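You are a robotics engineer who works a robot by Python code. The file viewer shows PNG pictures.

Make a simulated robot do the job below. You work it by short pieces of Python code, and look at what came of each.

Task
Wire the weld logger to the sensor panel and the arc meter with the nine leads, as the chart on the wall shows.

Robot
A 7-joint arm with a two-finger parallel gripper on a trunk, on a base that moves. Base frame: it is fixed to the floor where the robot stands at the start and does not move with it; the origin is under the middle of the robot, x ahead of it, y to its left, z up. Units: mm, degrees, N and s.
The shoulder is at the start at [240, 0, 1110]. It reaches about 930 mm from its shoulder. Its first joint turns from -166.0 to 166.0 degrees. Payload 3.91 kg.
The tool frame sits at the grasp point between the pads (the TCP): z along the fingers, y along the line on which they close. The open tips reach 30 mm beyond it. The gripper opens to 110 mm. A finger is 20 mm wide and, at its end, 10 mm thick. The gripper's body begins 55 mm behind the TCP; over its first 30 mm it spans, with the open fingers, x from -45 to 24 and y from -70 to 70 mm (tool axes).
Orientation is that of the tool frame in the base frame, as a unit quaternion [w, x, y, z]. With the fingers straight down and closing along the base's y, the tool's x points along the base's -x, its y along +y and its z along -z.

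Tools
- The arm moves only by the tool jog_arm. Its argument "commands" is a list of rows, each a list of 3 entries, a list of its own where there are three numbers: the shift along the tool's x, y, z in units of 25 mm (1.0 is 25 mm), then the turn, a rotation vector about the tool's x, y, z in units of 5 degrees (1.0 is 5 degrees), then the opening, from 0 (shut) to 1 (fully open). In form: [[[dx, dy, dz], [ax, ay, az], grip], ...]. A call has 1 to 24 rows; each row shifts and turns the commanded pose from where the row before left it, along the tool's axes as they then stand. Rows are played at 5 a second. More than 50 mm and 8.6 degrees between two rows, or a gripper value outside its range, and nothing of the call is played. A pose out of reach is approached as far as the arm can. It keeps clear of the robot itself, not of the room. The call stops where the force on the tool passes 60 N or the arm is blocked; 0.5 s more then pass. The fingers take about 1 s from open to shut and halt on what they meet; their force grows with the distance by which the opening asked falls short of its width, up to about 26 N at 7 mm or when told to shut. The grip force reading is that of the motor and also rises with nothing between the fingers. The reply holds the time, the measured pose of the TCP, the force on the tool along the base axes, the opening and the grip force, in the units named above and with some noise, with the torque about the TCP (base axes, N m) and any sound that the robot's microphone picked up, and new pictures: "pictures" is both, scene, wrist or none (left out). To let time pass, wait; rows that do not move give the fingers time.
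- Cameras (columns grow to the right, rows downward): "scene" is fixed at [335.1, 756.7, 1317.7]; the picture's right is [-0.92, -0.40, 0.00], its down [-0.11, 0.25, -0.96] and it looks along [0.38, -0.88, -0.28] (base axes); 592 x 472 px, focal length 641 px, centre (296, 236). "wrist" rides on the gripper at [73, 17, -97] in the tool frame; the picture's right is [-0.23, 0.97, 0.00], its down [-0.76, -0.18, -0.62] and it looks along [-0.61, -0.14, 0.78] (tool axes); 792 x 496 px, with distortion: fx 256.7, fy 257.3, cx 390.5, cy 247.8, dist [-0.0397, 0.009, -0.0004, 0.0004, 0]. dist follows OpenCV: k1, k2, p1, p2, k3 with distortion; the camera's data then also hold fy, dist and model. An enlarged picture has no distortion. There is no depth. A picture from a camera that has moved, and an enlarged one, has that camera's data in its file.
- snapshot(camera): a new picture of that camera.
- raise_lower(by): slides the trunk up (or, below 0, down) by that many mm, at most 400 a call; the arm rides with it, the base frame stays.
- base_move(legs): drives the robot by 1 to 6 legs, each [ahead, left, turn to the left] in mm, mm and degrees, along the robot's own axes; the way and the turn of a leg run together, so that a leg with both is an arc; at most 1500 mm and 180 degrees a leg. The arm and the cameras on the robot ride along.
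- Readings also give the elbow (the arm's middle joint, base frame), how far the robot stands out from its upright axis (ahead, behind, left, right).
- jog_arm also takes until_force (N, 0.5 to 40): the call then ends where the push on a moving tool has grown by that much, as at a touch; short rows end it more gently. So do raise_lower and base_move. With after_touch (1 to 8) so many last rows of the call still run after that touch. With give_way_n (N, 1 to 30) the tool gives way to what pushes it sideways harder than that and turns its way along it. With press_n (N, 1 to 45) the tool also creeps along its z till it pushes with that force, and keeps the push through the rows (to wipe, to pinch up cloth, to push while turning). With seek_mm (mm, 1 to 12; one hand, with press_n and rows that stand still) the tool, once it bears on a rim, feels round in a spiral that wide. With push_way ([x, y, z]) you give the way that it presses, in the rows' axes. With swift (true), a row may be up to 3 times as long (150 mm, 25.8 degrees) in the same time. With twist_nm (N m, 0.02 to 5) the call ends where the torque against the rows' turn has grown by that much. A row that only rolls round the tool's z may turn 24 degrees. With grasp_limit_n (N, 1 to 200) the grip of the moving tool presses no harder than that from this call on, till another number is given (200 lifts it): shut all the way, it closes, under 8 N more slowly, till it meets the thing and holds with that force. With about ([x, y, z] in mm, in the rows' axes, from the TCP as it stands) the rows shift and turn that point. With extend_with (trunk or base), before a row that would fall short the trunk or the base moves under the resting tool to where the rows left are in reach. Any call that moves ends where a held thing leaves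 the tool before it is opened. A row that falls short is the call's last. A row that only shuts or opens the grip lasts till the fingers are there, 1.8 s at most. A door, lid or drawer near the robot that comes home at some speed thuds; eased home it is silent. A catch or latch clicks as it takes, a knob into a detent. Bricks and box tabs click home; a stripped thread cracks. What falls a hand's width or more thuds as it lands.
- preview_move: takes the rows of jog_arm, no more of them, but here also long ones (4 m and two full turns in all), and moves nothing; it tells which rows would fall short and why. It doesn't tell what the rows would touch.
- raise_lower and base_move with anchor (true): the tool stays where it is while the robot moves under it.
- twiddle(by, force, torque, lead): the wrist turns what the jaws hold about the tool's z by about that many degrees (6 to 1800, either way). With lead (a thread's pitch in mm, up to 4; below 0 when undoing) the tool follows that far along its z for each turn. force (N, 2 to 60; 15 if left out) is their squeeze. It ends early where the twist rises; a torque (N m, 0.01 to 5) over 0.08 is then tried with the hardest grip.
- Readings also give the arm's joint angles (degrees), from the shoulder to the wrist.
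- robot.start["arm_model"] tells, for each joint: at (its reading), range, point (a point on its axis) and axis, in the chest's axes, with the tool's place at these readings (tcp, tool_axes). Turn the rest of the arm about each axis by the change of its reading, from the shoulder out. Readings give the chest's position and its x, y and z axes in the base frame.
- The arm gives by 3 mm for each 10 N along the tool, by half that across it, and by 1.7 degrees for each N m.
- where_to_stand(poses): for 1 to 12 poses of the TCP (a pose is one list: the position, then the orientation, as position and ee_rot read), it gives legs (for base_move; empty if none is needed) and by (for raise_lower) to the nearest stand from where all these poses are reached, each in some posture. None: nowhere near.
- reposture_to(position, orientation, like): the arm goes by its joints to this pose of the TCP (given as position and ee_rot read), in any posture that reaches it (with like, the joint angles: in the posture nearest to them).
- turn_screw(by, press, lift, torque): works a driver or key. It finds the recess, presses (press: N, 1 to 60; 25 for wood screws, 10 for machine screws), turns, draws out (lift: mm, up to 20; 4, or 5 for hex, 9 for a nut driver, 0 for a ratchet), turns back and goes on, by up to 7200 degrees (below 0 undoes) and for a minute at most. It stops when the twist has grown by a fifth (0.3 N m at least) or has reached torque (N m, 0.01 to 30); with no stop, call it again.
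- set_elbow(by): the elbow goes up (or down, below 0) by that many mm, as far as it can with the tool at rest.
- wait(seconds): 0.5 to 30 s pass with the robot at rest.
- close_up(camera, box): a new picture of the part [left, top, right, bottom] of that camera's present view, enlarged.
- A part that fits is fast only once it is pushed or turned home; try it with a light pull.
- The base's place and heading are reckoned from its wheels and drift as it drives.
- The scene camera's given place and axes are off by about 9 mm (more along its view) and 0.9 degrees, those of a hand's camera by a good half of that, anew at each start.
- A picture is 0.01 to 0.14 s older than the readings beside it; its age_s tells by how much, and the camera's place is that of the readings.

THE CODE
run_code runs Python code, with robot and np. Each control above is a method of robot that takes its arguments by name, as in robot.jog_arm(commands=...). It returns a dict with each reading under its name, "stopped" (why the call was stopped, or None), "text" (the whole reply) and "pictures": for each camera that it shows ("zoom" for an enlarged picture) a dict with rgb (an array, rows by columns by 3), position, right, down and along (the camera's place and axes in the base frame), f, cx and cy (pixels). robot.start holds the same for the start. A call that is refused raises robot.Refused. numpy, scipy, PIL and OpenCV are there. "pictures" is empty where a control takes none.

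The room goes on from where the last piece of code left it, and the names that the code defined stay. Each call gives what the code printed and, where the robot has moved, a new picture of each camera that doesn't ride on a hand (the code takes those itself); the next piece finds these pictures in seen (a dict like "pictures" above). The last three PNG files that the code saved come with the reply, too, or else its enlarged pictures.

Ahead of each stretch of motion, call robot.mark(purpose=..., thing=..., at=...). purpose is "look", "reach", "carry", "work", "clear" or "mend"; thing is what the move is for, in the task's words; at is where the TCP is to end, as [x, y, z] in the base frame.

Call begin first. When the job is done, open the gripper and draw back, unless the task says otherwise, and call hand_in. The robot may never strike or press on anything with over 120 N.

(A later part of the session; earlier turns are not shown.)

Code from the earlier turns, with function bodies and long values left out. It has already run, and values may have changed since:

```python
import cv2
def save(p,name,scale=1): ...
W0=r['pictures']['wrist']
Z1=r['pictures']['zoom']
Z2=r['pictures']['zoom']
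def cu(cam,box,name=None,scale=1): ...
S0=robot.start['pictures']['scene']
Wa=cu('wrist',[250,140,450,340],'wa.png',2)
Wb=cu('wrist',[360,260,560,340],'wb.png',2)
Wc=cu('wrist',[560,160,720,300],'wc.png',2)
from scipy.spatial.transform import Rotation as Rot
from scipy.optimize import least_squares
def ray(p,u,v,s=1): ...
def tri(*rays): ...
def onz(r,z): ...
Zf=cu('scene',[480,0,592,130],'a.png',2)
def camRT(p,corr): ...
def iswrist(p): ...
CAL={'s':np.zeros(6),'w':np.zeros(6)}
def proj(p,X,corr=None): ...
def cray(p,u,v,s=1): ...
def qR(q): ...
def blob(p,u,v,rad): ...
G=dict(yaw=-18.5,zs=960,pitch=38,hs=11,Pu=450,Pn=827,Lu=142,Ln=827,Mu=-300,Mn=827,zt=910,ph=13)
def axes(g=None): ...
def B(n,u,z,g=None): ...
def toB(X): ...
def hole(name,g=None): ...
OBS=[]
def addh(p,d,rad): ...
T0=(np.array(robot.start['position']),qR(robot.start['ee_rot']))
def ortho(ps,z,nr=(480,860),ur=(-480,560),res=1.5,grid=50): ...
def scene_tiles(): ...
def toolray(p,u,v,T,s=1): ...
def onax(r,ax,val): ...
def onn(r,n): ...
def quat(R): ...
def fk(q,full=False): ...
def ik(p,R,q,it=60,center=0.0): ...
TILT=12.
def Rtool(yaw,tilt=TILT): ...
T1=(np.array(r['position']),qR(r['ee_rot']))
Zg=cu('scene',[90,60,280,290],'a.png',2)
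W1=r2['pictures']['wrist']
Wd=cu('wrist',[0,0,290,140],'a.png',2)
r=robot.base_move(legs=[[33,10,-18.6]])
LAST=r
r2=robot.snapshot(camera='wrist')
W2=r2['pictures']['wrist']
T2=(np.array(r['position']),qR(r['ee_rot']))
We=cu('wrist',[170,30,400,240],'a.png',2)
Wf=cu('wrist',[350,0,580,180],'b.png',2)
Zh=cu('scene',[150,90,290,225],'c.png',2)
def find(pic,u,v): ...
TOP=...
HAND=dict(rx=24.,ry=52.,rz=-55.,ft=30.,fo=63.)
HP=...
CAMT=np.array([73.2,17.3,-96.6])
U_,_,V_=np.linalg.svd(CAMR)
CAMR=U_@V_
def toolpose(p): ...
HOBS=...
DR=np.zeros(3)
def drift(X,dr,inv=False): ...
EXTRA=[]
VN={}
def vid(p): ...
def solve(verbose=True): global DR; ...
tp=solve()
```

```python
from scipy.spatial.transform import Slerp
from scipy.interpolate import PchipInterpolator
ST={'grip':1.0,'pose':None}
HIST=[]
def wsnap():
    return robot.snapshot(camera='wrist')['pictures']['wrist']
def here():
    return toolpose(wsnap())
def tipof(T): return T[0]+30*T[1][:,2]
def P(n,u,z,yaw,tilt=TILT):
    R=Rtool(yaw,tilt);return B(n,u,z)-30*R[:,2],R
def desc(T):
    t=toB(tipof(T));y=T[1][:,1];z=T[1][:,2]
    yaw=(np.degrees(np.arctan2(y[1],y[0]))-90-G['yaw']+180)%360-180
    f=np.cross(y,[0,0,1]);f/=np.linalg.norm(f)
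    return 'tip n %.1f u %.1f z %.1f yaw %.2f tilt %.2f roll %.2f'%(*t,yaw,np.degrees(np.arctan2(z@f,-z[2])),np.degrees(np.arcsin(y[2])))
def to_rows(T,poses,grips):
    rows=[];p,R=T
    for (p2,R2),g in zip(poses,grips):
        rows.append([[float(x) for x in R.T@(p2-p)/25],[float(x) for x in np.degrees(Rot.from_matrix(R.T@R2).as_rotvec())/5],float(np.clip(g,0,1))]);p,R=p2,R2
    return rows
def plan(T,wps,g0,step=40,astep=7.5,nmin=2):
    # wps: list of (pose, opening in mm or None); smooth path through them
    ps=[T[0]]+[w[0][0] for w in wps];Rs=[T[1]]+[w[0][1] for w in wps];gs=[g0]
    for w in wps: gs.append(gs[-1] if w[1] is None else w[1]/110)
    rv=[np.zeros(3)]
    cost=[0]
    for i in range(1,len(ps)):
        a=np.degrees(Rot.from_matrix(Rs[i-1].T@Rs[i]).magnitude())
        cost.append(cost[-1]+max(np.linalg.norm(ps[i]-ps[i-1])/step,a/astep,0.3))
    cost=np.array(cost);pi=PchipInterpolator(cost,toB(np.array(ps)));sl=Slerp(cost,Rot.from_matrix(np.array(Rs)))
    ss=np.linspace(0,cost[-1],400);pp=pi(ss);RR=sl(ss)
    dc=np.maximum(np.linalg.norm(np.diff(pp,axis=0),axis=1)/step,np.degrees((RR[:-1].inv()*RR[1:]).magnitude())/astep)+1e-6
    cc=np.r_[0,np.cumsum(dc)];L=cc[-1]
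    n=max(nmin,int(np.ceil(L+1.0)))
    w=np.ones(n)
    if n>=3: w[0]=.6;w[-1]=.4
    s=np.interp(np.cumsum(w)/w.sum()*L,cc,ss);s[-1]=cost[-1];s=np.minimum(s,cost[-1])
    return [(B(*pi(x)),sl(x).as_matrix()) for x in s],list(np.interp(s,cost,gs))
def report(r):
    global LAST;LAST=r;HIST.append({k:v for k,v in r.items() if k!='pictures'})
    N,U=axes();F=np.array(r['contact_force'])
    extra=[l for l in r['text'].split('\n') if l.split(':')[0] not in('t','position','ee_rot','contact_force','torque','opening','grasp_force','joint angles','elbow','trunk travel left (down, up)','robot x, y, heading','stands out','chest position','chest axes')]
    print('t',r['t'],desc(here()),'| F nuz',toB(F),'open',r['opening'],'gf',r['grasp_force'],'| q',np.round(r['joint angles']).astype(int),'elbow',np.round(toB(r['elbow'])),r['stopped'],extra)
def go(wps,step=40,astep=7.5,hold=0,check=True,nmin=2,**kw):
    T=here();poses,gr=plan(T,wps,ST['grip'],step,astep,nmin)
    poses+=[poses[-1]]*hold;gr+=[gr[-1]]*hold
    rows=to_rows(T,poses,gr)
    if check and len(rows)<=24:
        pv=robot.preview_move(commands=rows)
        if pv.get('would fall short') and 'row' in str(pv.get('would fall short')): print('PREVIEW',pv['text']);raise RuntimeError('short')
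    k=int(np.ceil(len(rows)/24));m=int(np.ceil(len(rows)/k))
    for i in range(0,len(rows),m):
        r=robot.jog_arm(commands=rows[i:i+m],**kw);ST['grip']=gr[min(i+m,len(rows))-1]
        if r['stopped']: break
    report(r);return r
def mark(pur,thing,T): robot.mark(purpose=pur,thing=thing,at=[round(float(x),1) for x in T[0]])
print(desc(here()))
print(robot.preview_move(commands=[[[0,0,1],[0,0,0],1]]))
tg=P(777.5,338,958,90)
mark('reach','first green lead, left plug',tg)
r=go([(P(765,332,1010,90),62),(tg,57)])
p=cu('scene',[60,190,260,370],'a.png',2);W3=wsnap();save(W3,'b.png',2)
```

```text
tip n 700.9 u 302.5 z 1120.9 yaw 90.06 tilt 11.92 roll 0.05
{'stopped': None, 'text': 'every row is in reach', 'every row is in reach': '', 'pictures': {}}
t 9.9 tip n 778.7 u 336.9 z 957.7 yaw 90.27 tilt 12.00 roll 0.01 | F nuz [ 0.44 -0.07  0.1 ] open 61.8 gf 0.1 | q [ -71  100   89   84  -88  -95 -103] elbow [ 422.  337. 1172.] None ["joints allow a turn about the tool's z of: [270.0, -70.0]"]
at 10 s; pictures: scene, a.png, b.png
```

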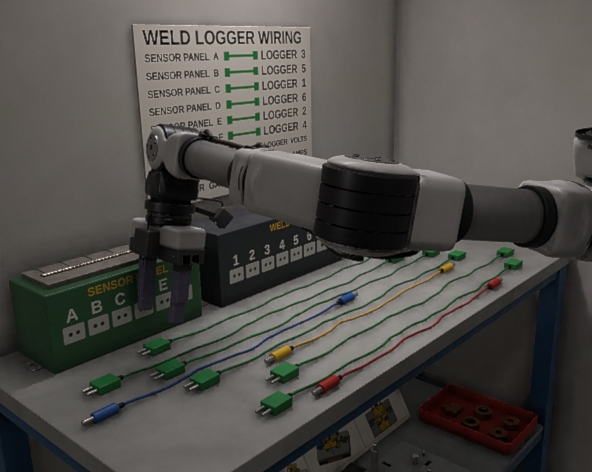

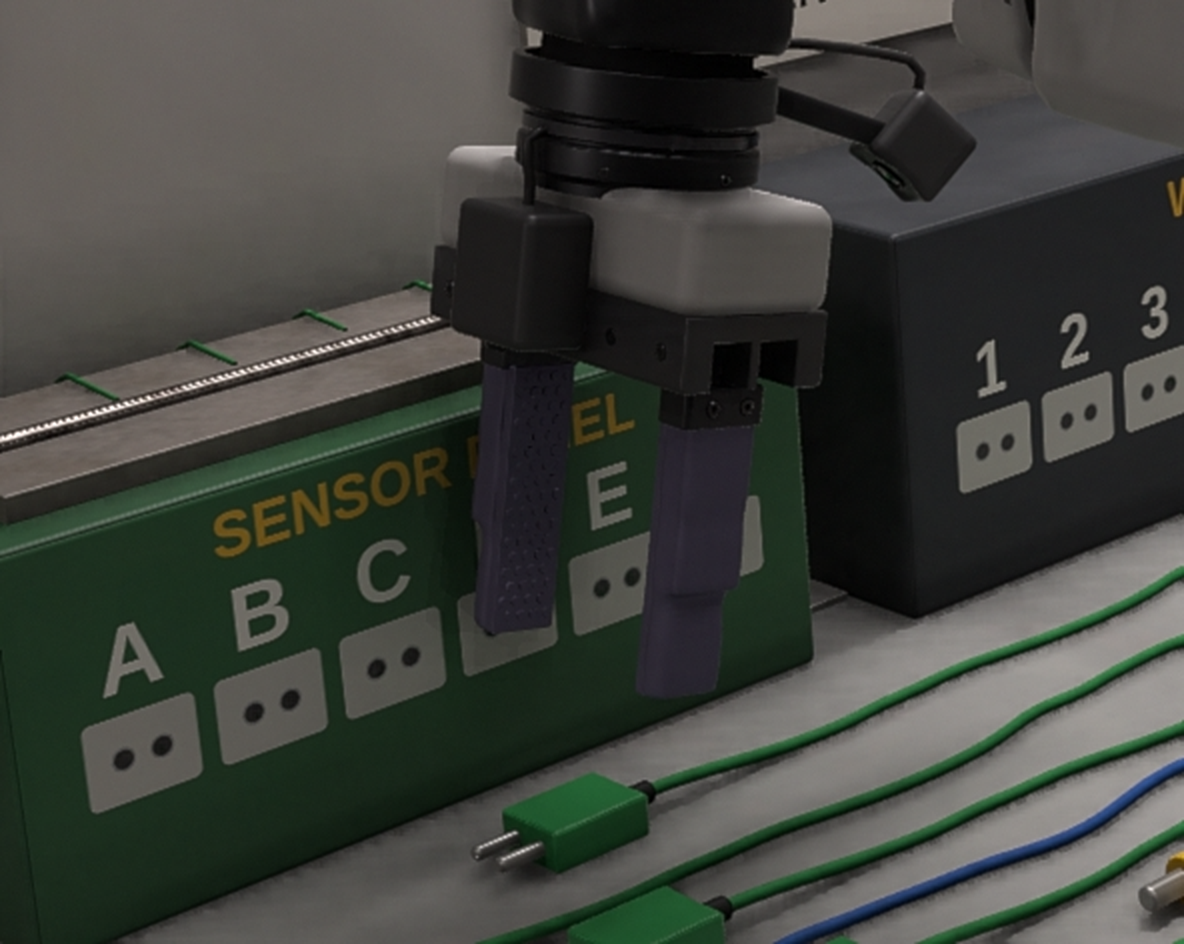

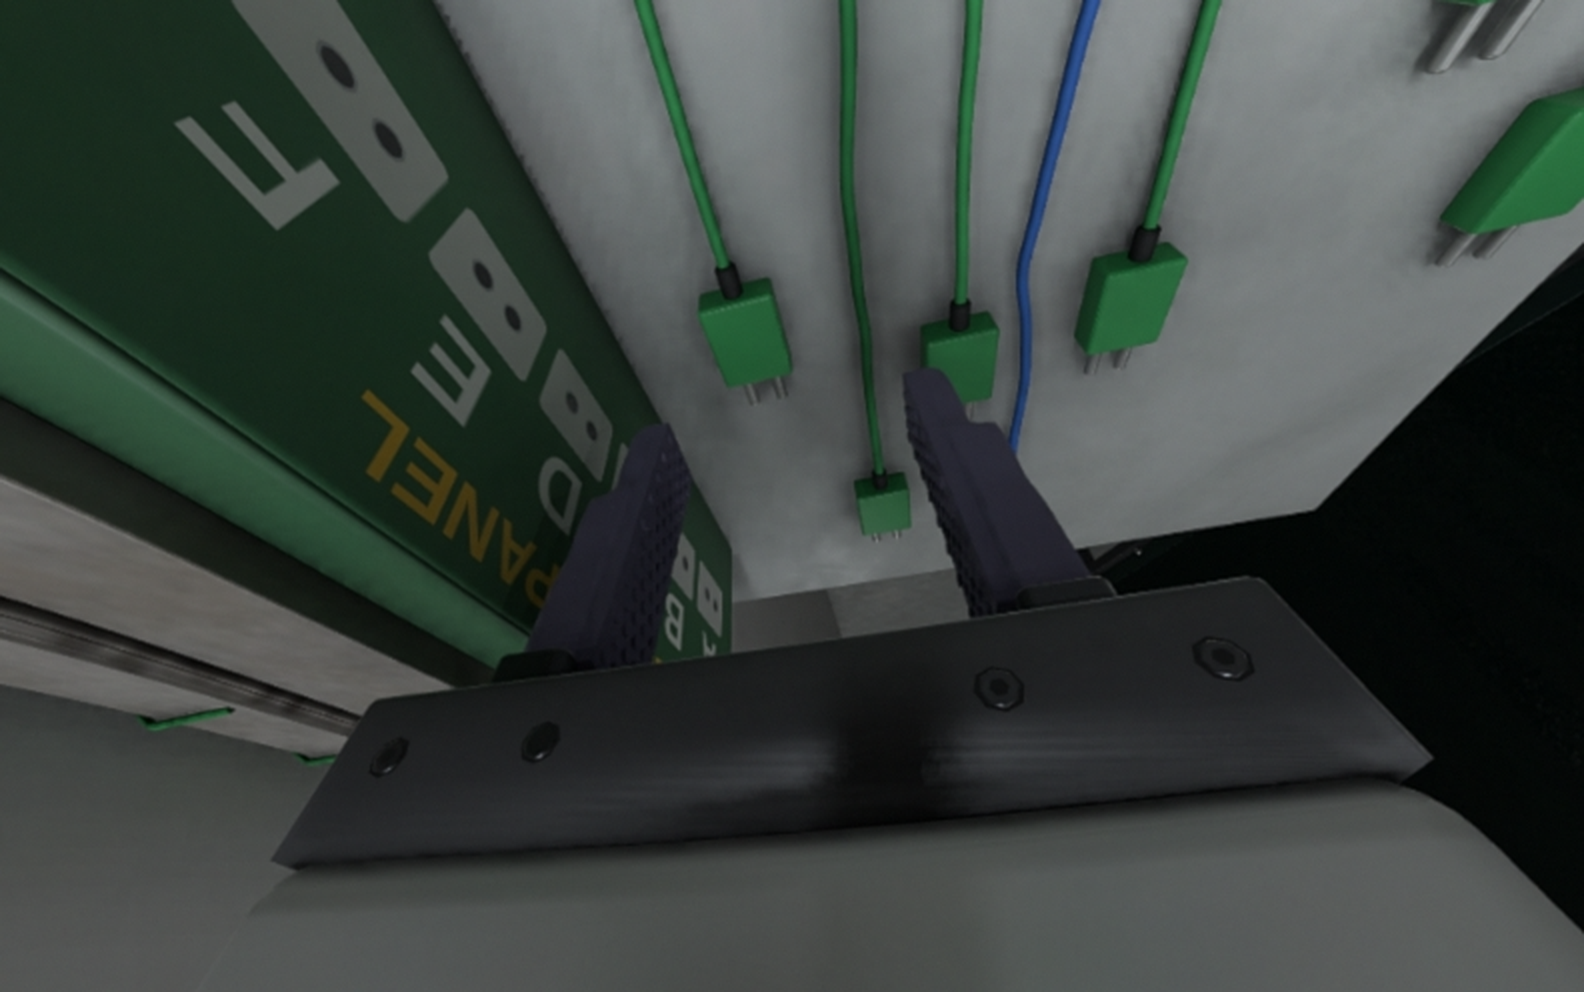

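```python
def zoomat(X,half=45,cam='wrist',base=None):
    base=base or (wsnap() if cam=='wrist' else S0)
    u,v=proj(base,X);H,Wd_=base['rgb'].shape[:2]
    hw=half*Wd_/H
    box=[max(0,u-hw),max(0,v-half),min(Wd_,u+hw),min(H,v+half)]
    return cu(cam,[int(round(b)) for b in box])
def sample(p,X,shape,corr=None):
    uv=proj(p,X,corr).reshape(*shape,2).astype(np.float32)-.5
    im=cv2.remap(p['rgb'],uv[...,0],uv[...,1],cv2.INTER_LINEAR,borderMode=cv2.BORDER_CONSTANT)
    ok=(uv[...,0]>=0)&(uv[...,1]>=0)&(uv[...,0]<=p['rgb'].shape[1]-1)&(uv[...,1]<=p['rgb'].shape[0]-1)
    return im,ok
def findhole(p,k,search=3.0):
    N,U=axes();c=hole(k);rad=2.6 if k[-1] in 'lr' else 4.0
    for it in range(3):
        a=np.arange(-8,8.01,.1);A,Z=np.meshgrid(a,a)
        im,ok=sample(p,c+A.reshape(-1,1)*U+Z.reshape(-1,1)*np.array([0,0,1.]),A.shape)
        g=im.astype(float).mean(2);rr=np.hypot(A,Z)
        if not ok[rr<rad+2.5].all(): return None
        hi=np.median(g[(rr>rad+1.2)&(rr<rad+2.6)]);lo=np.percentile(g[rr<rad+1],8)
        if hi<1.6*lo or hi-lo<12: return None
        w=np.clip((hi-.3*(hi-lo)-g)/(.4*(hi-lo)),0,1)*(rr<rad+(2.5 if it==0 else 1.3))
        c=c+(w*A).sum()/w.sum()*U+np.array([0,0,(w*Z).sum()/w.sum()])
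    ring=g[(rr>rad+1.2)&(rr<rad+2.4)];r_eq=np.sqrt(w.sum()*.01/np.pi)
    if ring.min()<lo+.55*(hi-lo) or np.linalg.norm(c-hole(k))>search or not(.7*rad<r_eq<1.15*rad): return None
    return c,r_eq
def holes_of(s): return [s+'l',s+'r'] if len(s)==1 else [s]
def seeholes(socks,add=True,quiet=False):
    w=wsnap();out={}
    for s in socks:
        R,o=camRT(w,CAL['w']);c=(hole(s)-o)@R
        if c[2]<30: continue
        u,v=proj(w,hole(s))
        if not(5<u<787 and 5<v<340): continue
        p=zoomat(hole(s),half=41,base=w)
        for k in holes_of(s):
            h=findhole(p,k)
            if h is None: continue
            out[k]=toB(h[0])-toB(hole(k))
            if add: OBS.append((p,k,*proj(p,h[0])))
            if not quiet: print(k,out[k][1:],round(h[1],2),end=' | ')
    if not quiet: print()
    return out
seeholes('FEDBA')
Wg=cu('wrist',[330,110,620,280],'a.png',2)
```

```text
Fl [-0.58 -1.07] 2.85 | El [-0.33 -1.33] 2.84 | Er [-0.41 -1.3 ] 2.85 | Dl [-0.1  -1.41] 2.81 | Dr [-0.23 -1.4 ] 2.82 | Bl [ 0.56 -1.6 ] 2.87 | Al [ 1.02 -1.63] 2.84 | Ar [ 0.85 -1.66] 2.9 |
at 10 s; pictures: a.png
```

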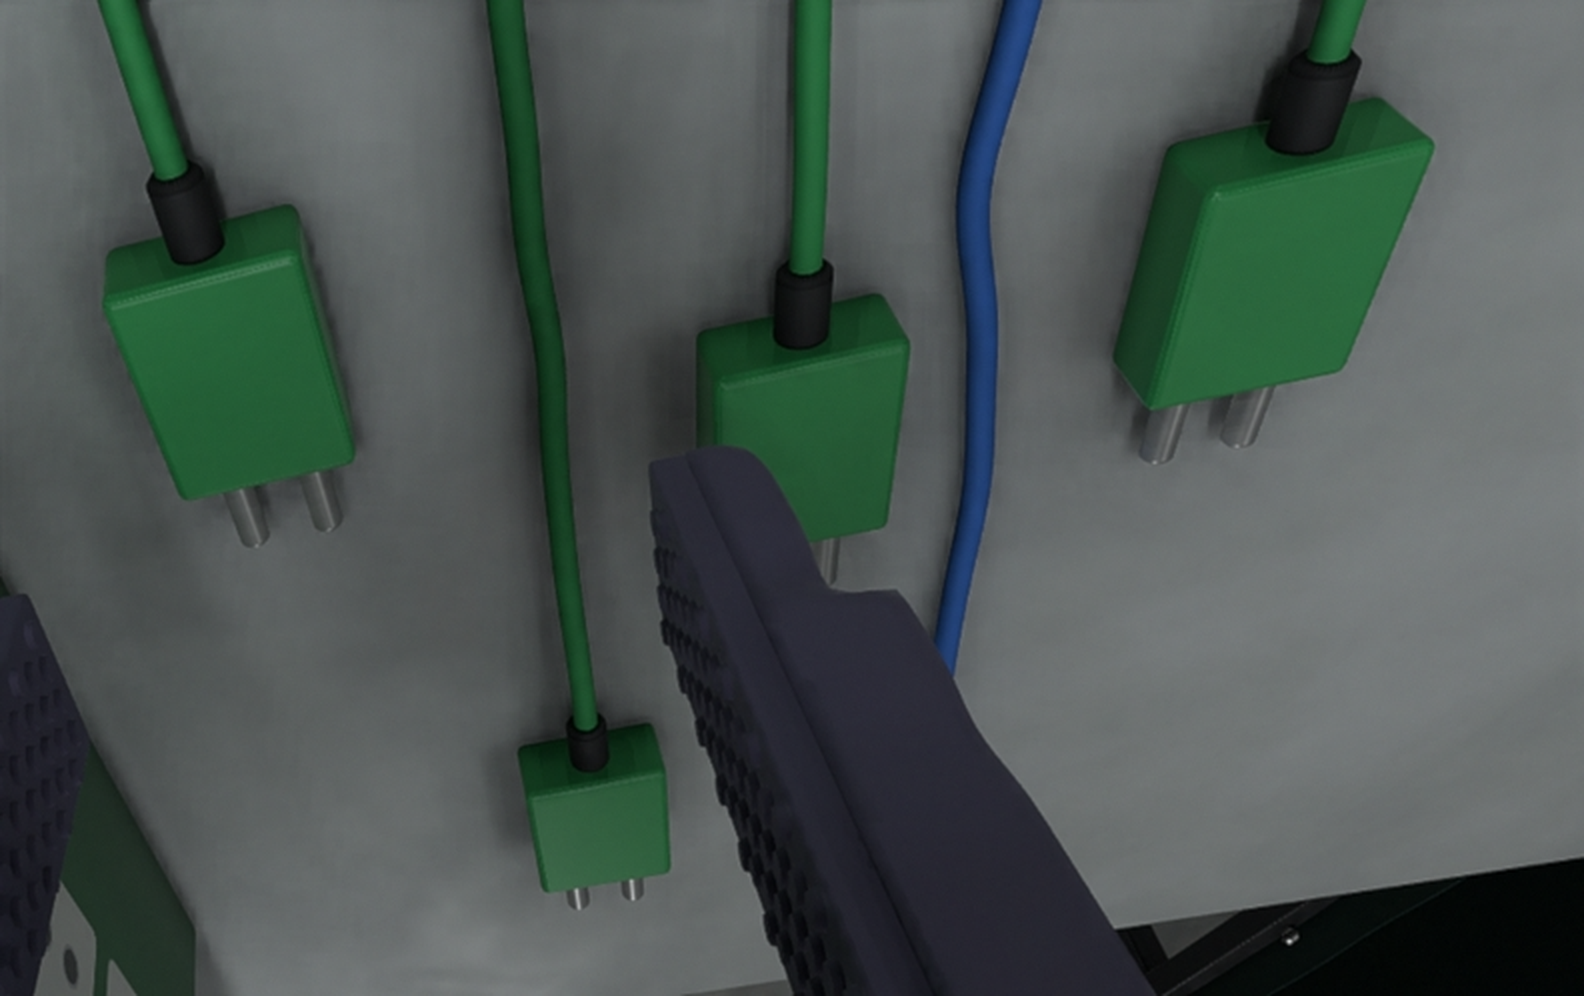

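```python
for (a,b),(c,d) in {(951,566):(184,501),(1030,547):(349,465),(901,463):(104,301),(982,437):(294,256),(1200,829):(545,894),(1262,817):(671,873),(1172,753):(527,797),(1240,738):(667,769)}.items(): find(We,a,b).append((Wg,c,d))
EXTRA[:]=[lambda g:(g['pitch']-38)/.05,lambda g:(g['zs']-g['zt']-50)/.7]
tp=solve();print(toB(np.c_[tp,tp[:,0]*0])[-8:,:2])
print(desc(here()))
save(np.hstack([ortho([Wg],G['zt']+G['ph'],(700,840),(290,400),res=6,grid=10),ortho([Wg],G['zt']+2,(700,840),(290,400),res=6,grid=10)]),'a.png')
```

```text
{'s': array([  8.01,   6.66, -15.18,  -0.16,  -0.64,   1.07]), 'w': array([-2.64, -2.86,  4.89, -0.46, -0.12,  0.11])} sd w [0.3  0.58 0.71 0.05 0.08 0.06] drift [ 0.94 -0.22  0.2 ]
{'yaw': (-18.16, 0.09), 'zs': (949.54, 0.89), 'pitch': (38.01, 0.03), 'hs': (10.98, 0.04), 'Pu': (438.81, 1.22), 'Pn': (836.7, 0.62), 'Lu': (135.61, 1.22), 'Ln': (836.78, 0.64), 'Mu': (-308.55, 1.34), 'Mn': (836.67, 0.74), 'zt': (899.25, 0.98), 'ph': (12.85, 0.42)}
{'rx': 22.8, 'ry': 54.9, 'rz': -55.3, 'ft': 29.7, 'fo': 64.9}
[0.38, 0.62, 0.59]
[[ 0.03  0.    0.03  0.02 -0.   -0.01]
 [-0.   -0.04 -0.02  0.02  0.01 -0.01]
 [ 0.03 -0.05 -0.21 -0.01  0.01  0.01]
 [-0.11  0.45  0.02 -0.06 -0.02  0.02]]
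[[803.09 354.07]
 [779.92 353.86]
 [803.48 323.46]
 [780.01 323.09]
 [764.11 464.  ]
 [740.55 463.93]
 [764.32 433.25]
 [740.01 432.91]]
tip n 778.8 u 336.6 z 957.7 yaw 90.26 tilt 12.00 roll 0.01
at 10 s; pictures: a.png
```

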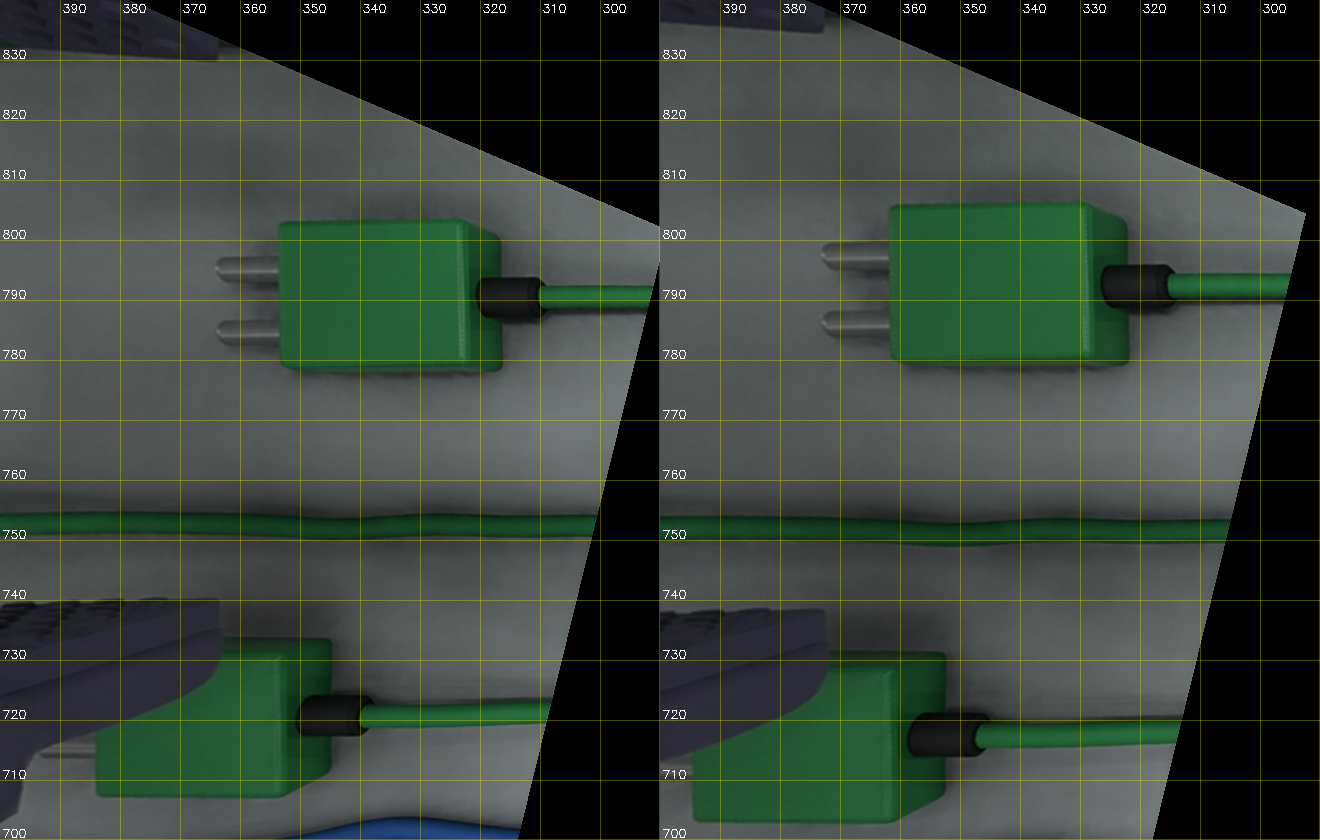

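```python
tg=P(778.2,338.5,907,90)
mark('reach','first green lead, left plug',tg)
r=go([(P(778.0,338.5,925,90),57),(tg,57)],step=20)
r=go([(tg,27.5)],nmin=3,hold=1)
p=cu('scene',[100,290,220,385],'a.png',2);p=cu('wrist',[300,130,500,300],'b.png',2)
```

```text
t 11.1 tip n 774.1 u 341.2 z 906.9 yaw 89.63 tilt 12.04 roll 0.11 | F nuz [-0.47  0.16 -0.6 ] open 56.8 gf 0.1 | q [ -72   96   93   86  -85  -91 -104] elbow [ 419.  342. 1148.] None ["joints allow a turn about the tool's z of: [270.0, -70.0]"]
t 12.2 tip n 780.4 u 338.4 z 906.1 yaw 90.13 tilt 11.97 roll -0.04 | F nuz [-1.67  0.29 -0.3 ] open 27.8 gf 0.1 | q [ -71   97   93   85  -85  -90 -104] elbow [ 424.  338. 1148.] None ["joints allow a turn about the tool's z of: [270.0, -70.0]"]
at 12 s; pictures: scene, a.png, b.png
```

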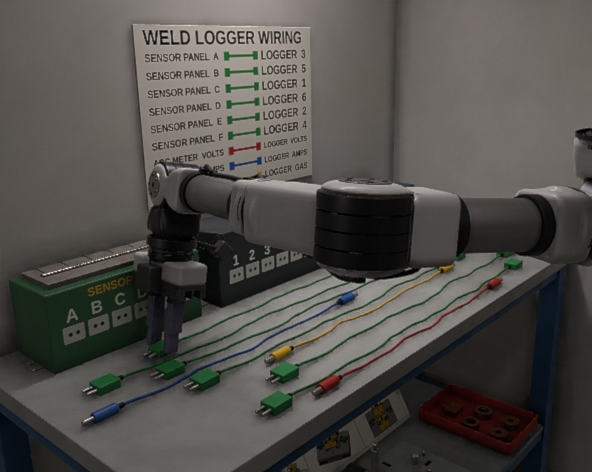

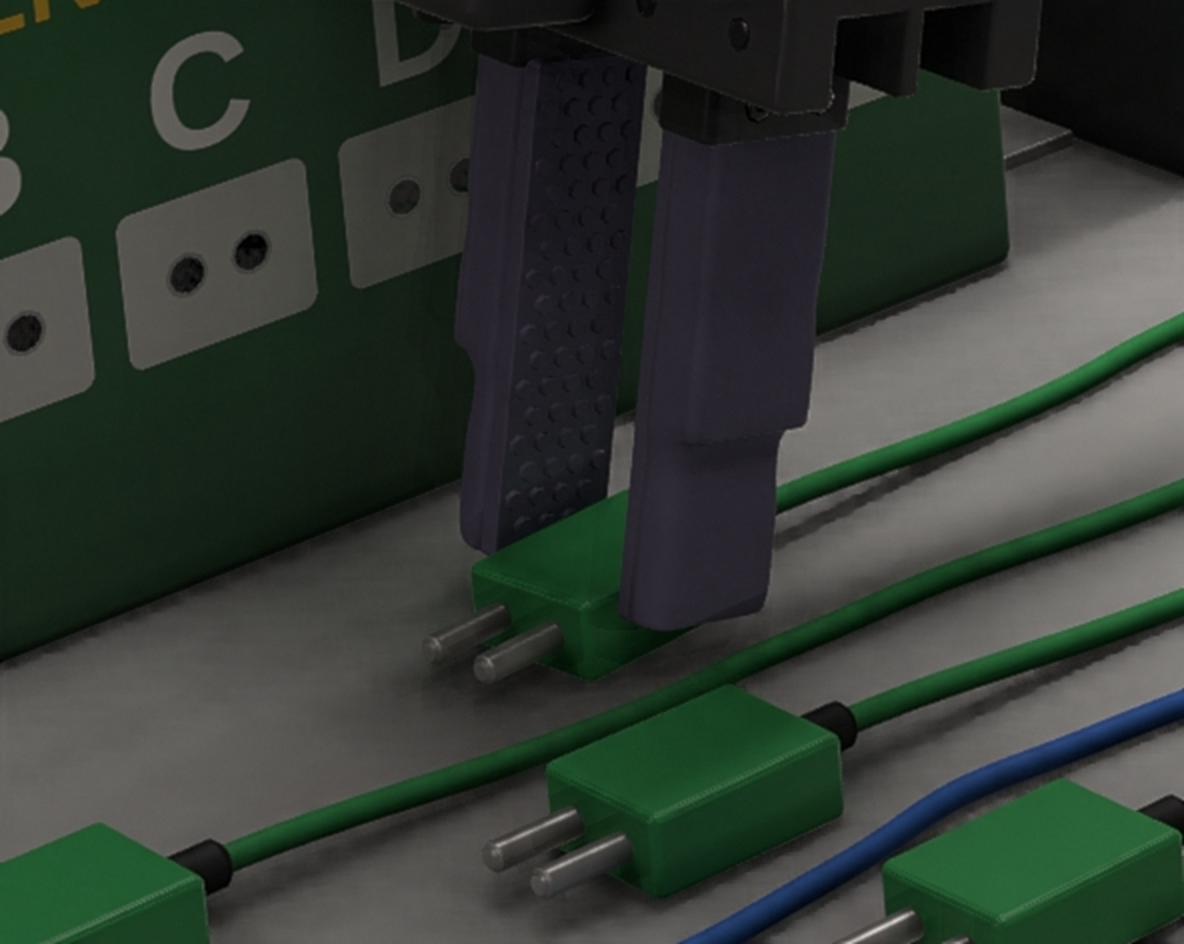

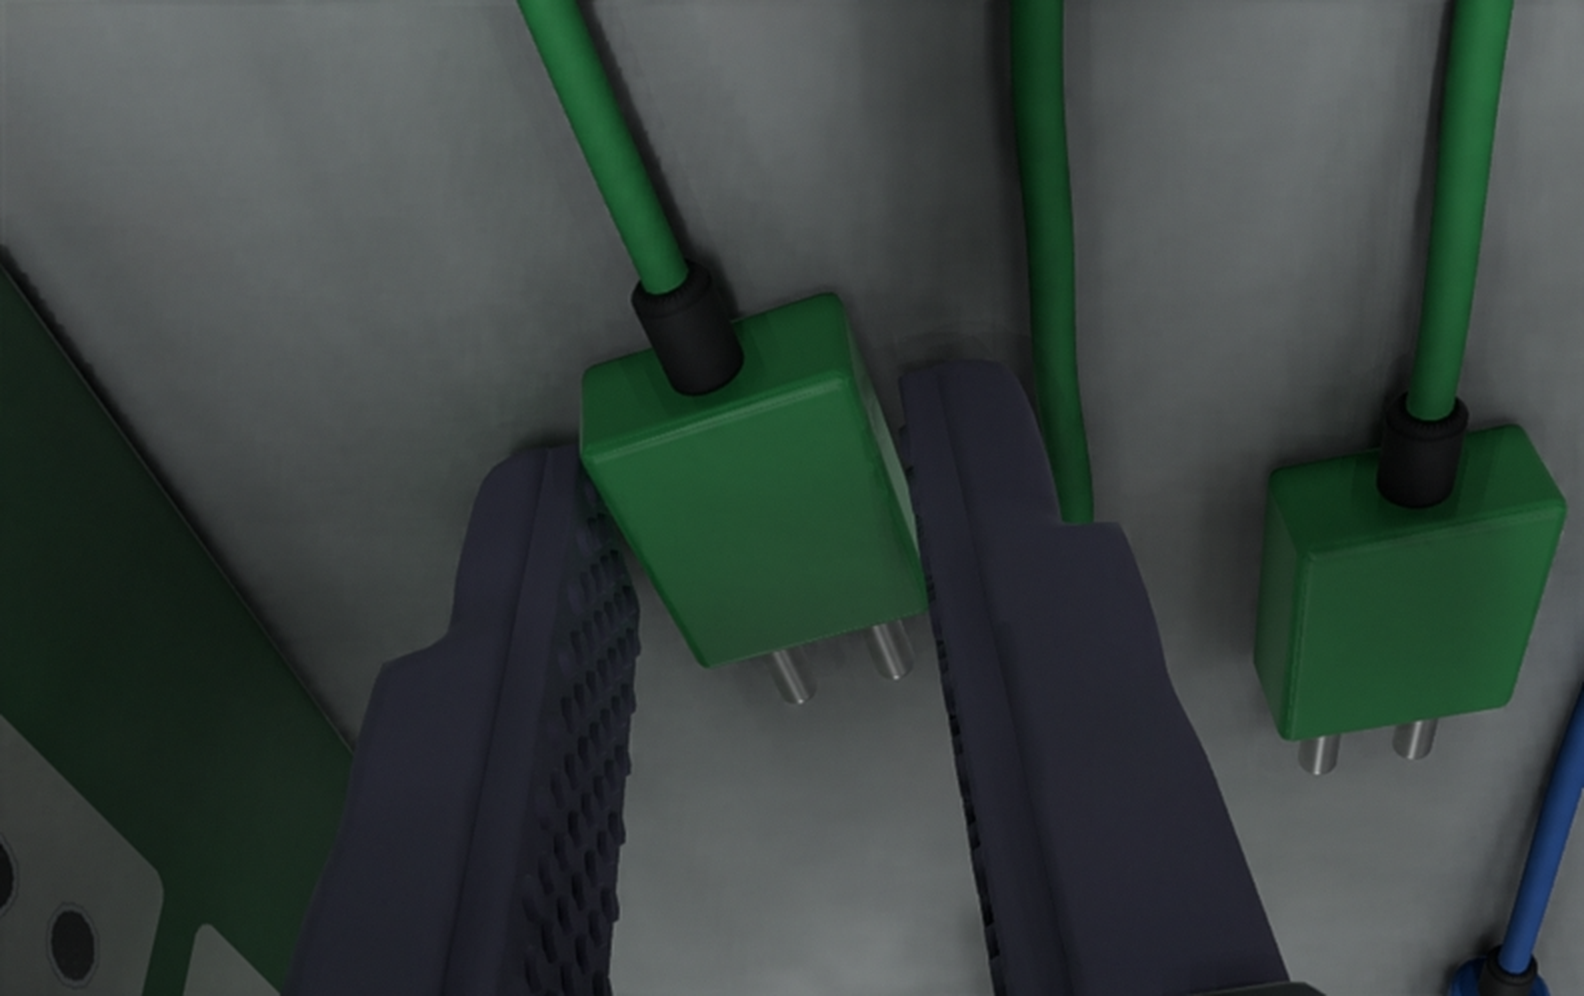

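```python
for h in HIST:
    print(h['t'],desc((np.array(h['position']),qR(h['ee_rot']))),h['chest position'],h['chest axes'][0],h['robot x, y, heading'],h['joint angles'],h['contact_force'],h['torque'])
for i in range(3): print(desc(here()))
print(LAST['text'])
print(seeholes('EDCB',add=False))
```

```text
9.9 tip n 778.5 u 337.1 z 958.4 yaw 90.35 tilt 12.05 roll 0.16 [167.5, -39.3, 1110.7] [0.9501, -0.3118, 0.0] [32.0, 6.7, -18.0] [-70.7, 99.6, 89.2, 84.0, -87.9, -94.7, -103.2] [0.4, -0.2, 0.1] [0.01, 0.01, 0.01]
11.1 tip n 775.7 u 340.3 z 906.2 yaw 89.61 tilt 11.98 roll 0.15 [167.6, -39.1, 1108.1] [0.9501, -0.3118, 0.0] [32.0, 6.6, -18.0] [-71.7, 96.3, 92.6, 85.9, -84.9, -90.9, -103.8] [-0.4, 0.3, -0.6] [-0.03, -0.04, 0.02]
12.2 tip n 779.8 u 337.3 z 907.0 yaw 90.34 tilt 11.98 roll 0.07 [167.7, -38.5, 1109.8] [0.9502, -0.3117, 0.0002] [32.0, 6.7, -18.0] [-70.6, 96.6, 93.3, 84.8, -85.3, -90.4, -104.4] [-1.5, 0.8, -0.3] [-0.09, -0.13, -0.03]
tip n 780.4 u 338.4 z 906.1 yaw 90.13 tilt 11.97 roll -0.04
tip n 780.4 u 338.4 z 906.1 yaw 90.13 tilt 11.97 roll -0.04
tip n 780.4 u 338.4 z 906.1 yaw 90.13 tilt 11.97 roll -0.04
t: 12.2
position: [844.2, 71.6, 936.3]
ee_rot: [0.084, -0.586, 0.804, 0.062]
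contact_force: [-1.5, 0.8, -0.3]
torque: [-0.09, -0.13, -0.03]
opening: 27.8
grasp_force: 0.1
joint angles: [-70.6, 96.6, 93.3, 84.8, -85.3, -90.4, -104.4]
elbow: [508.2, 189.4, 1148.1]
joints allow a turn about the tool's z of: [270.0, -70.0]
trunk travel left (down, up): [-625.0, 58.0]
robot x, y, heading: [32.0, 6.7, -18.0]
stands out: [806.0, 340.0, 390.0, 340.0]
chest position: [167.7, -38.5, 1109.8]
chest axes: [[0.9502, -0.3117, 0.0002], [0.3117, 0.9502, 0.0], [-0.0002, 0.0001, 1.0]]
El [ 0.87 -1.13] 2.78 | Er [ 0.87 -1.08] 2.86 | Dl [ 0.94 -1.07] 2.79 | Dr [ 0.94 -1.05] 2.82 | 
{'El': array([-0.  ,  0.87, -1.13]), 'Er': array([-0.  ,  0.87, -1.08]), 'Dl': array([ 0.  ,  0.94, -1.07]), 'Dr': array([-0.  ,  0.94, -1.05])}
at 12 s; pictures: 068_zoom.png, 069_zoom.png, 070_zoom.png
```

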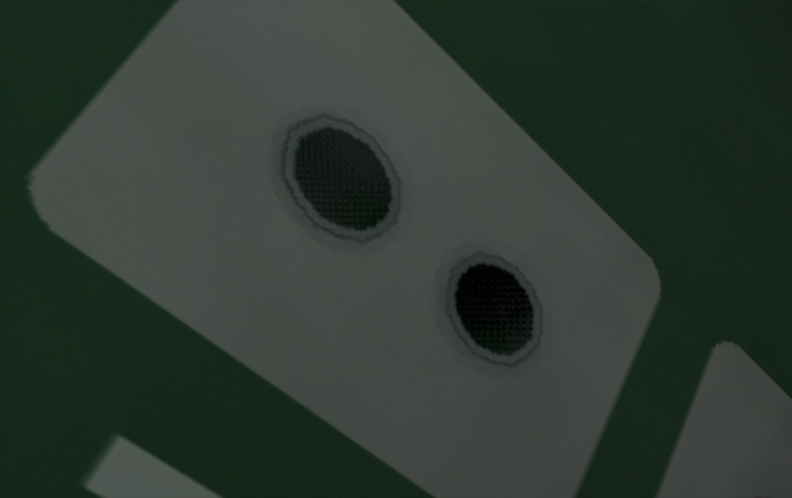

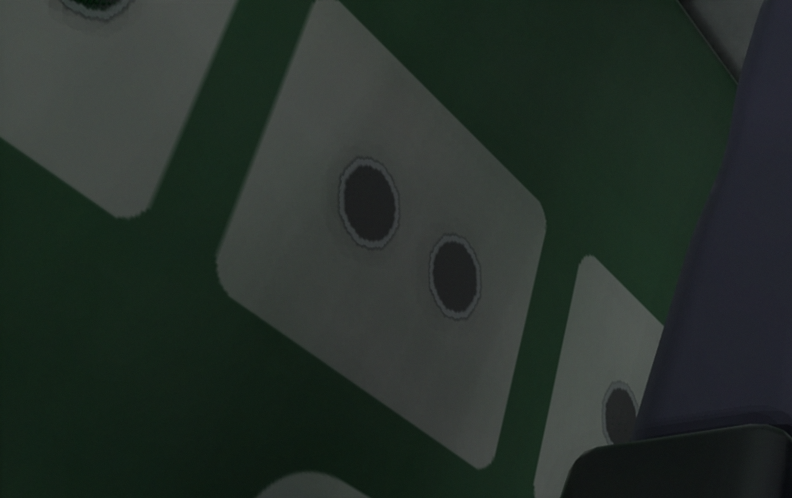

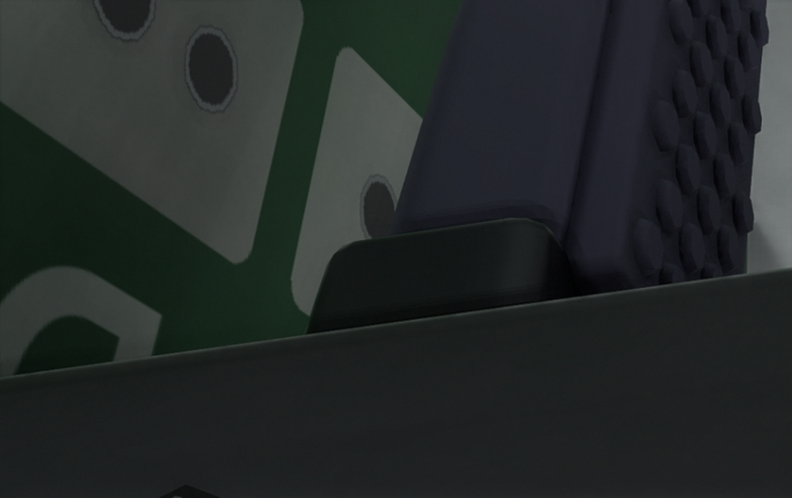

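```python
def meas():
    T=here();p=np.array(LAST['position']);R=qR(LAST['ee_rot'])
    Rm=Rot.from_matrix(np.array([T[1],T[1],R])).mean().as_matrix()
    return (T[0]+p)/2,Rm
def Pdiff(A,Bp): return np.r_[toB(tipof(A)-tipof(Bp)),toB(np.degrees(Rot.from_matrix(A[1]@Bp[1].T).as_rotvec()))]
def report(r):
    global LAST;LAST=r;h={k:v for k,v in r.items() if k!='pictures'};T=here();h['cam']=T;h['cmd']=ST['cmd'];HIST.append(h)
    F=np.array(r['contact_force'])
    extra=[l for l in r['text'].split('\n') if l.split(':')[0] not in('t','position','ee_rot','contact_force','torque','opening','grasp_force','joint angles','elbow','trunk travel left (down, up)','robot x, y, heading','stands out','chest position','chest axes',"joints allow a turn about the tool's z of")]
    print('t',r['t'],desc(T),'| cam-cmd',Pdiff(T,ST['cmd']),'pos-cmd',Pdiff((np.array(r['position']),qR(r['ee_rot'])),ST['cmd'])[:3],'\n    F nuz',toB(F),'M',toB(np.array(r['torque'])),'open',r['opening'],'gf',r['grasp_force'],'| q',np.round(r['joint angles']).astype(int),'elbow',np.round(toB(r['elbow'])),r['stopped'] or '',extra or '')
def play(poses,gr,check=True,**kw):
    global LAST
    rows=to_rows(ST['cmd'],poses,gr)
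    if check and len(rows)<=24:
        pv=robot.preview_move(commands=rows)
        if 'would fall short' in pv: print('PREVIEW',pv['text']);raise RuntimeError('short')
    k=int(np.ceil(len(rows)/24));m=int(np.ceil(len(rows)/k))
    for i in range(0,len(rows),m):
        r=robot.jog_arm(commands=rows[i:i+m],**kw);j=min(i+m,len(rows))-1;ST['grip']=gr[j];ST['cmd']=poses[j]
        if r['stopped']: break
    report(r)
    if r['stopped'] or 'press_n' in kw: ST['cmd']=meas()
    return r
def go(wps,step=40,astep=7.5,hold=0,nmin=2,**kw):
    poses,gr=plan(ST['cmd'],wps,ST['grip'],step,astep,nmin)
    return play(poses+[poses[-1]]*hold,gr+[gr[-1]]*hold,**kw)
ST['cmd']=P(780.8,337.5,907.0,90.1)
tg=P(777.8,338.0,902.9,90)
mark('reach','first green lead, left plug',tg)
a,g=plan(ST['cmd'],[(P(777.8,338,905.5,90),27.5),(tg,27.5)],ST['grip'],nmin=2)
r=play(a+[tg]*2,g+[g[-1],0])
p=cu('scene',[100,290,220,385],'a.png',2);p=cu('wrist',[330,150,470,270],'b.png',2)
```

```text
t 13.4 tip n 778.2 u 336.4 z 903.4 yaw 90.16 tilt 12.03 roll 0.03 | cam-cmd [ 0.39 -1.61  0.52  0.03  0.03  0.16] pos-cmd [ 0.56 -1.77  0.75] 
    F nuz [-0.19 -0.69 -0.6 ] M [-0.01  0.01  0.02] open 23.9 gf 26.2 | q [ -71   96   93   86  -85  -90 -105] elbow [ 421.  341. 1148.]  ['mean force: [0.03, 0.19, -0.01]']
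at 13 s; pictures: scene, a.png, b.png
```

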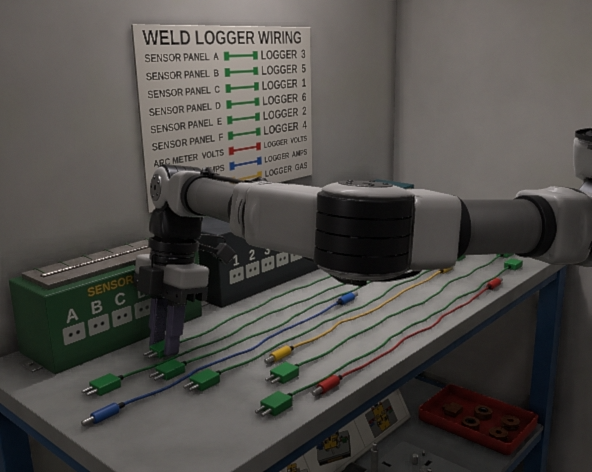

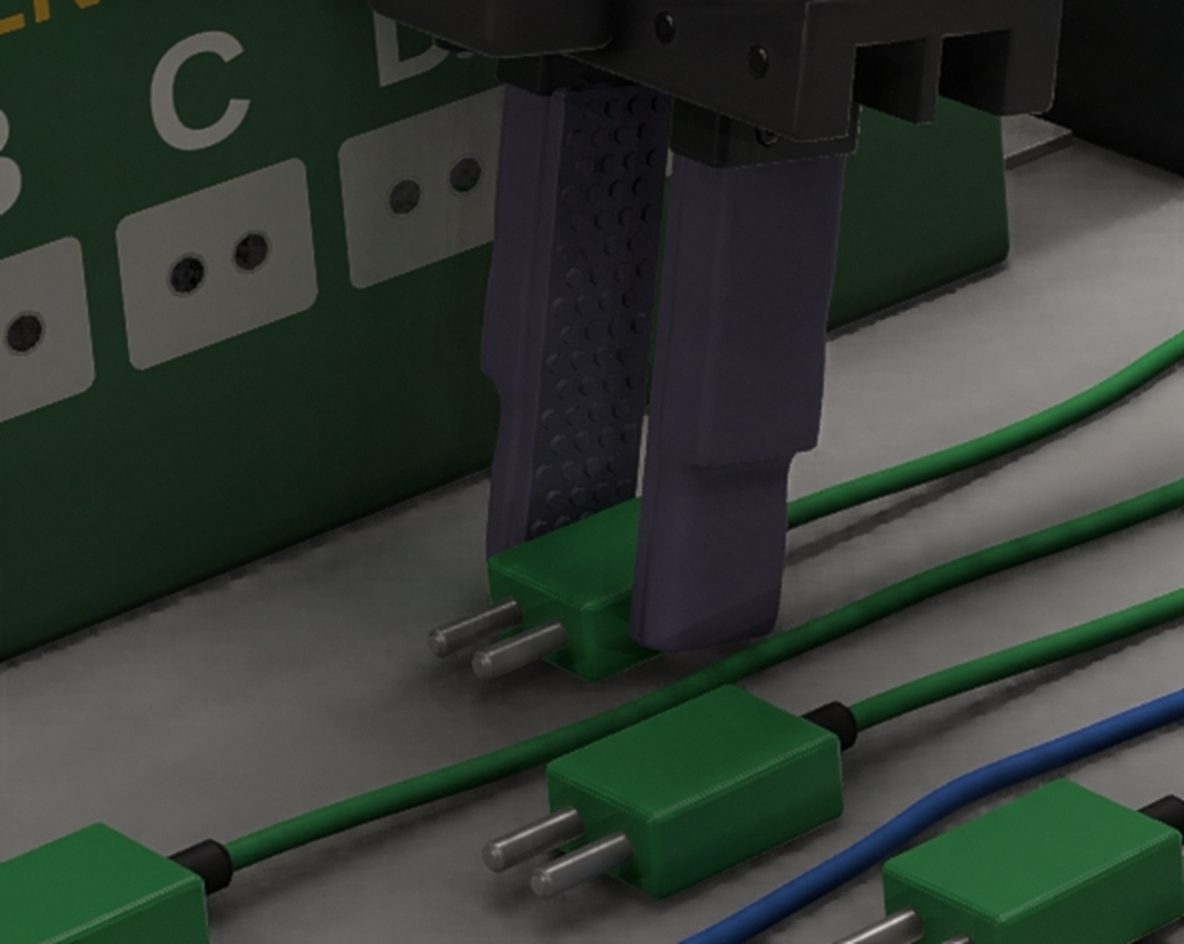

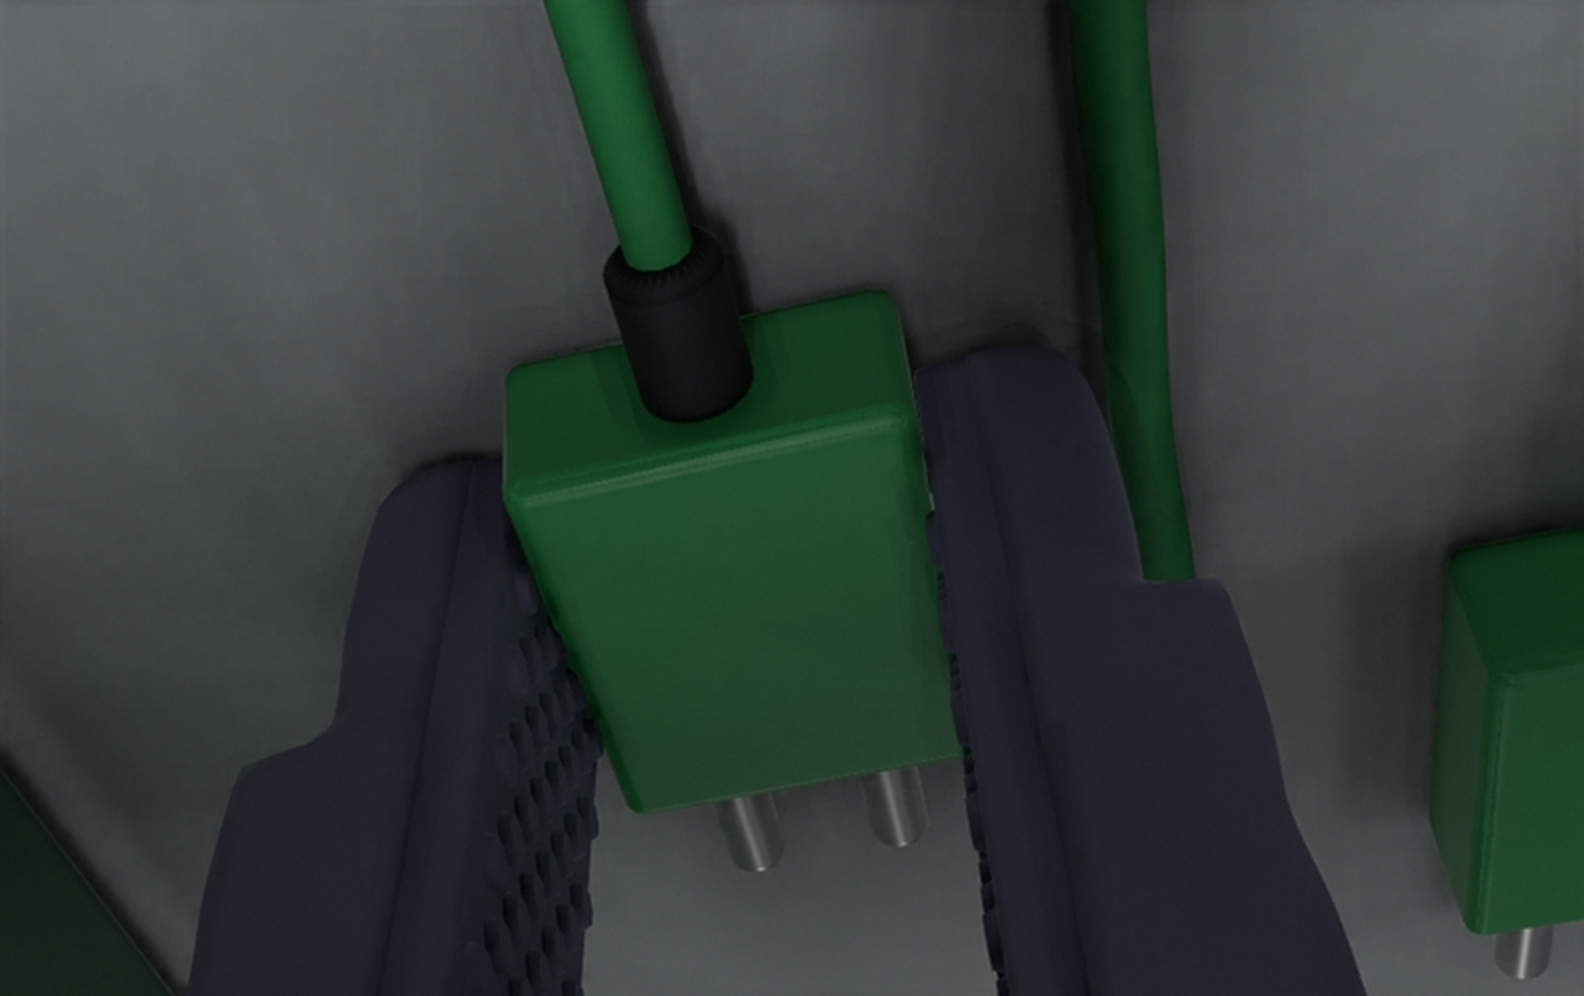

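```python
Wh=p;Tg=here()
for nm,(u,v) in {'far front':(634,815),'near front-ish':(958,757),'far back':(505,500),'near back':(917,410)}.items(): print(nm,toB(onz(cray(Wh,u,v,2),G['zt']+G['ph'])))
pins=[onz(cray(Wh,u,v,2),G['zt']+G['ph']/2+1.4) for u,v in [(759,871),(903,847)]];print(toB(np.array(pins)))
pt=np.mean(pins,0);pt[2]=G['zt']+G['ph']/2
PIN=Tg[1].T@(pt-Tg[0]);print('pin tip in tool',PIN,'rel tip',toB(pt-tipof(Tg)))
def insT(s,gap,pin=None,d=(0,0),yaw=0,tilt=TILT):
    R=Rtool(yaw,tilt);N,U=axes();X=hole(s)-N*gap+U*d[0]+np.array([0,0,d[1]])
    return X-R@(PIN if pin is None else pin),R
tg=insT('F',10);print(desc(tg))
mark('carry','first green lead, left plug to sensor panel F',tg)
r=go([(P(772,336,925,90),0),(P(762,300,962,52),0),(P(778,256,955,8),0),(tg,0)],hold=1)
seeholes('FED1',add=False)
p=cu('scene',[110,220,280,355],'a.png',2);p=cu('wrist',[290,130,510,290],'b.png',2)
```

```text
far front [790.53 352.19 912.1 ]
near front-ish [767.54 352.32 912.1 ]
far back [790.5  321.48 912.1 ]
near back [765.71 321.12 912.1 ]
[[784.41 367.45 907.07]
 [773.22 367.64 907.07]]
pin tip in tool [-30.94  -0.72  34.28] rel tip [ 0.63 31.15  2.26]
tip n 795.6 u 249.5 z 947.3 yaw 0.00 tilt 12.00 roll 0.00
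t 16.6 tip n 796.7 u 248.8 z 946.7 yaw -0.08 tilt 12.45 roll 0.07 | cam-cmd [ 1.12 -0.63 -0.56  0.07 -0.45 -0.08] pos-cmd [ 0.66 -0.12 -1.2 ] 
    F nuz [ 0.22 -0.03  0.3 ] M [ 0.   -0.01  0.01] open 23.9 gf 26.3 | q [-74  95  85  96 -91 -83 -22] elbow [ 402.  352. 1145.]  
El [-1.05  0.25] 2.82 | Dl [-1.04  0.27] 2.81 | Dr [-1.04  0.27] 2.82 | 1l [-0.82  0.24] 2.81 | 1r [-0.82  0.26] 2.81 |
at 17 s; pictures: scene, a.png, b.png
```

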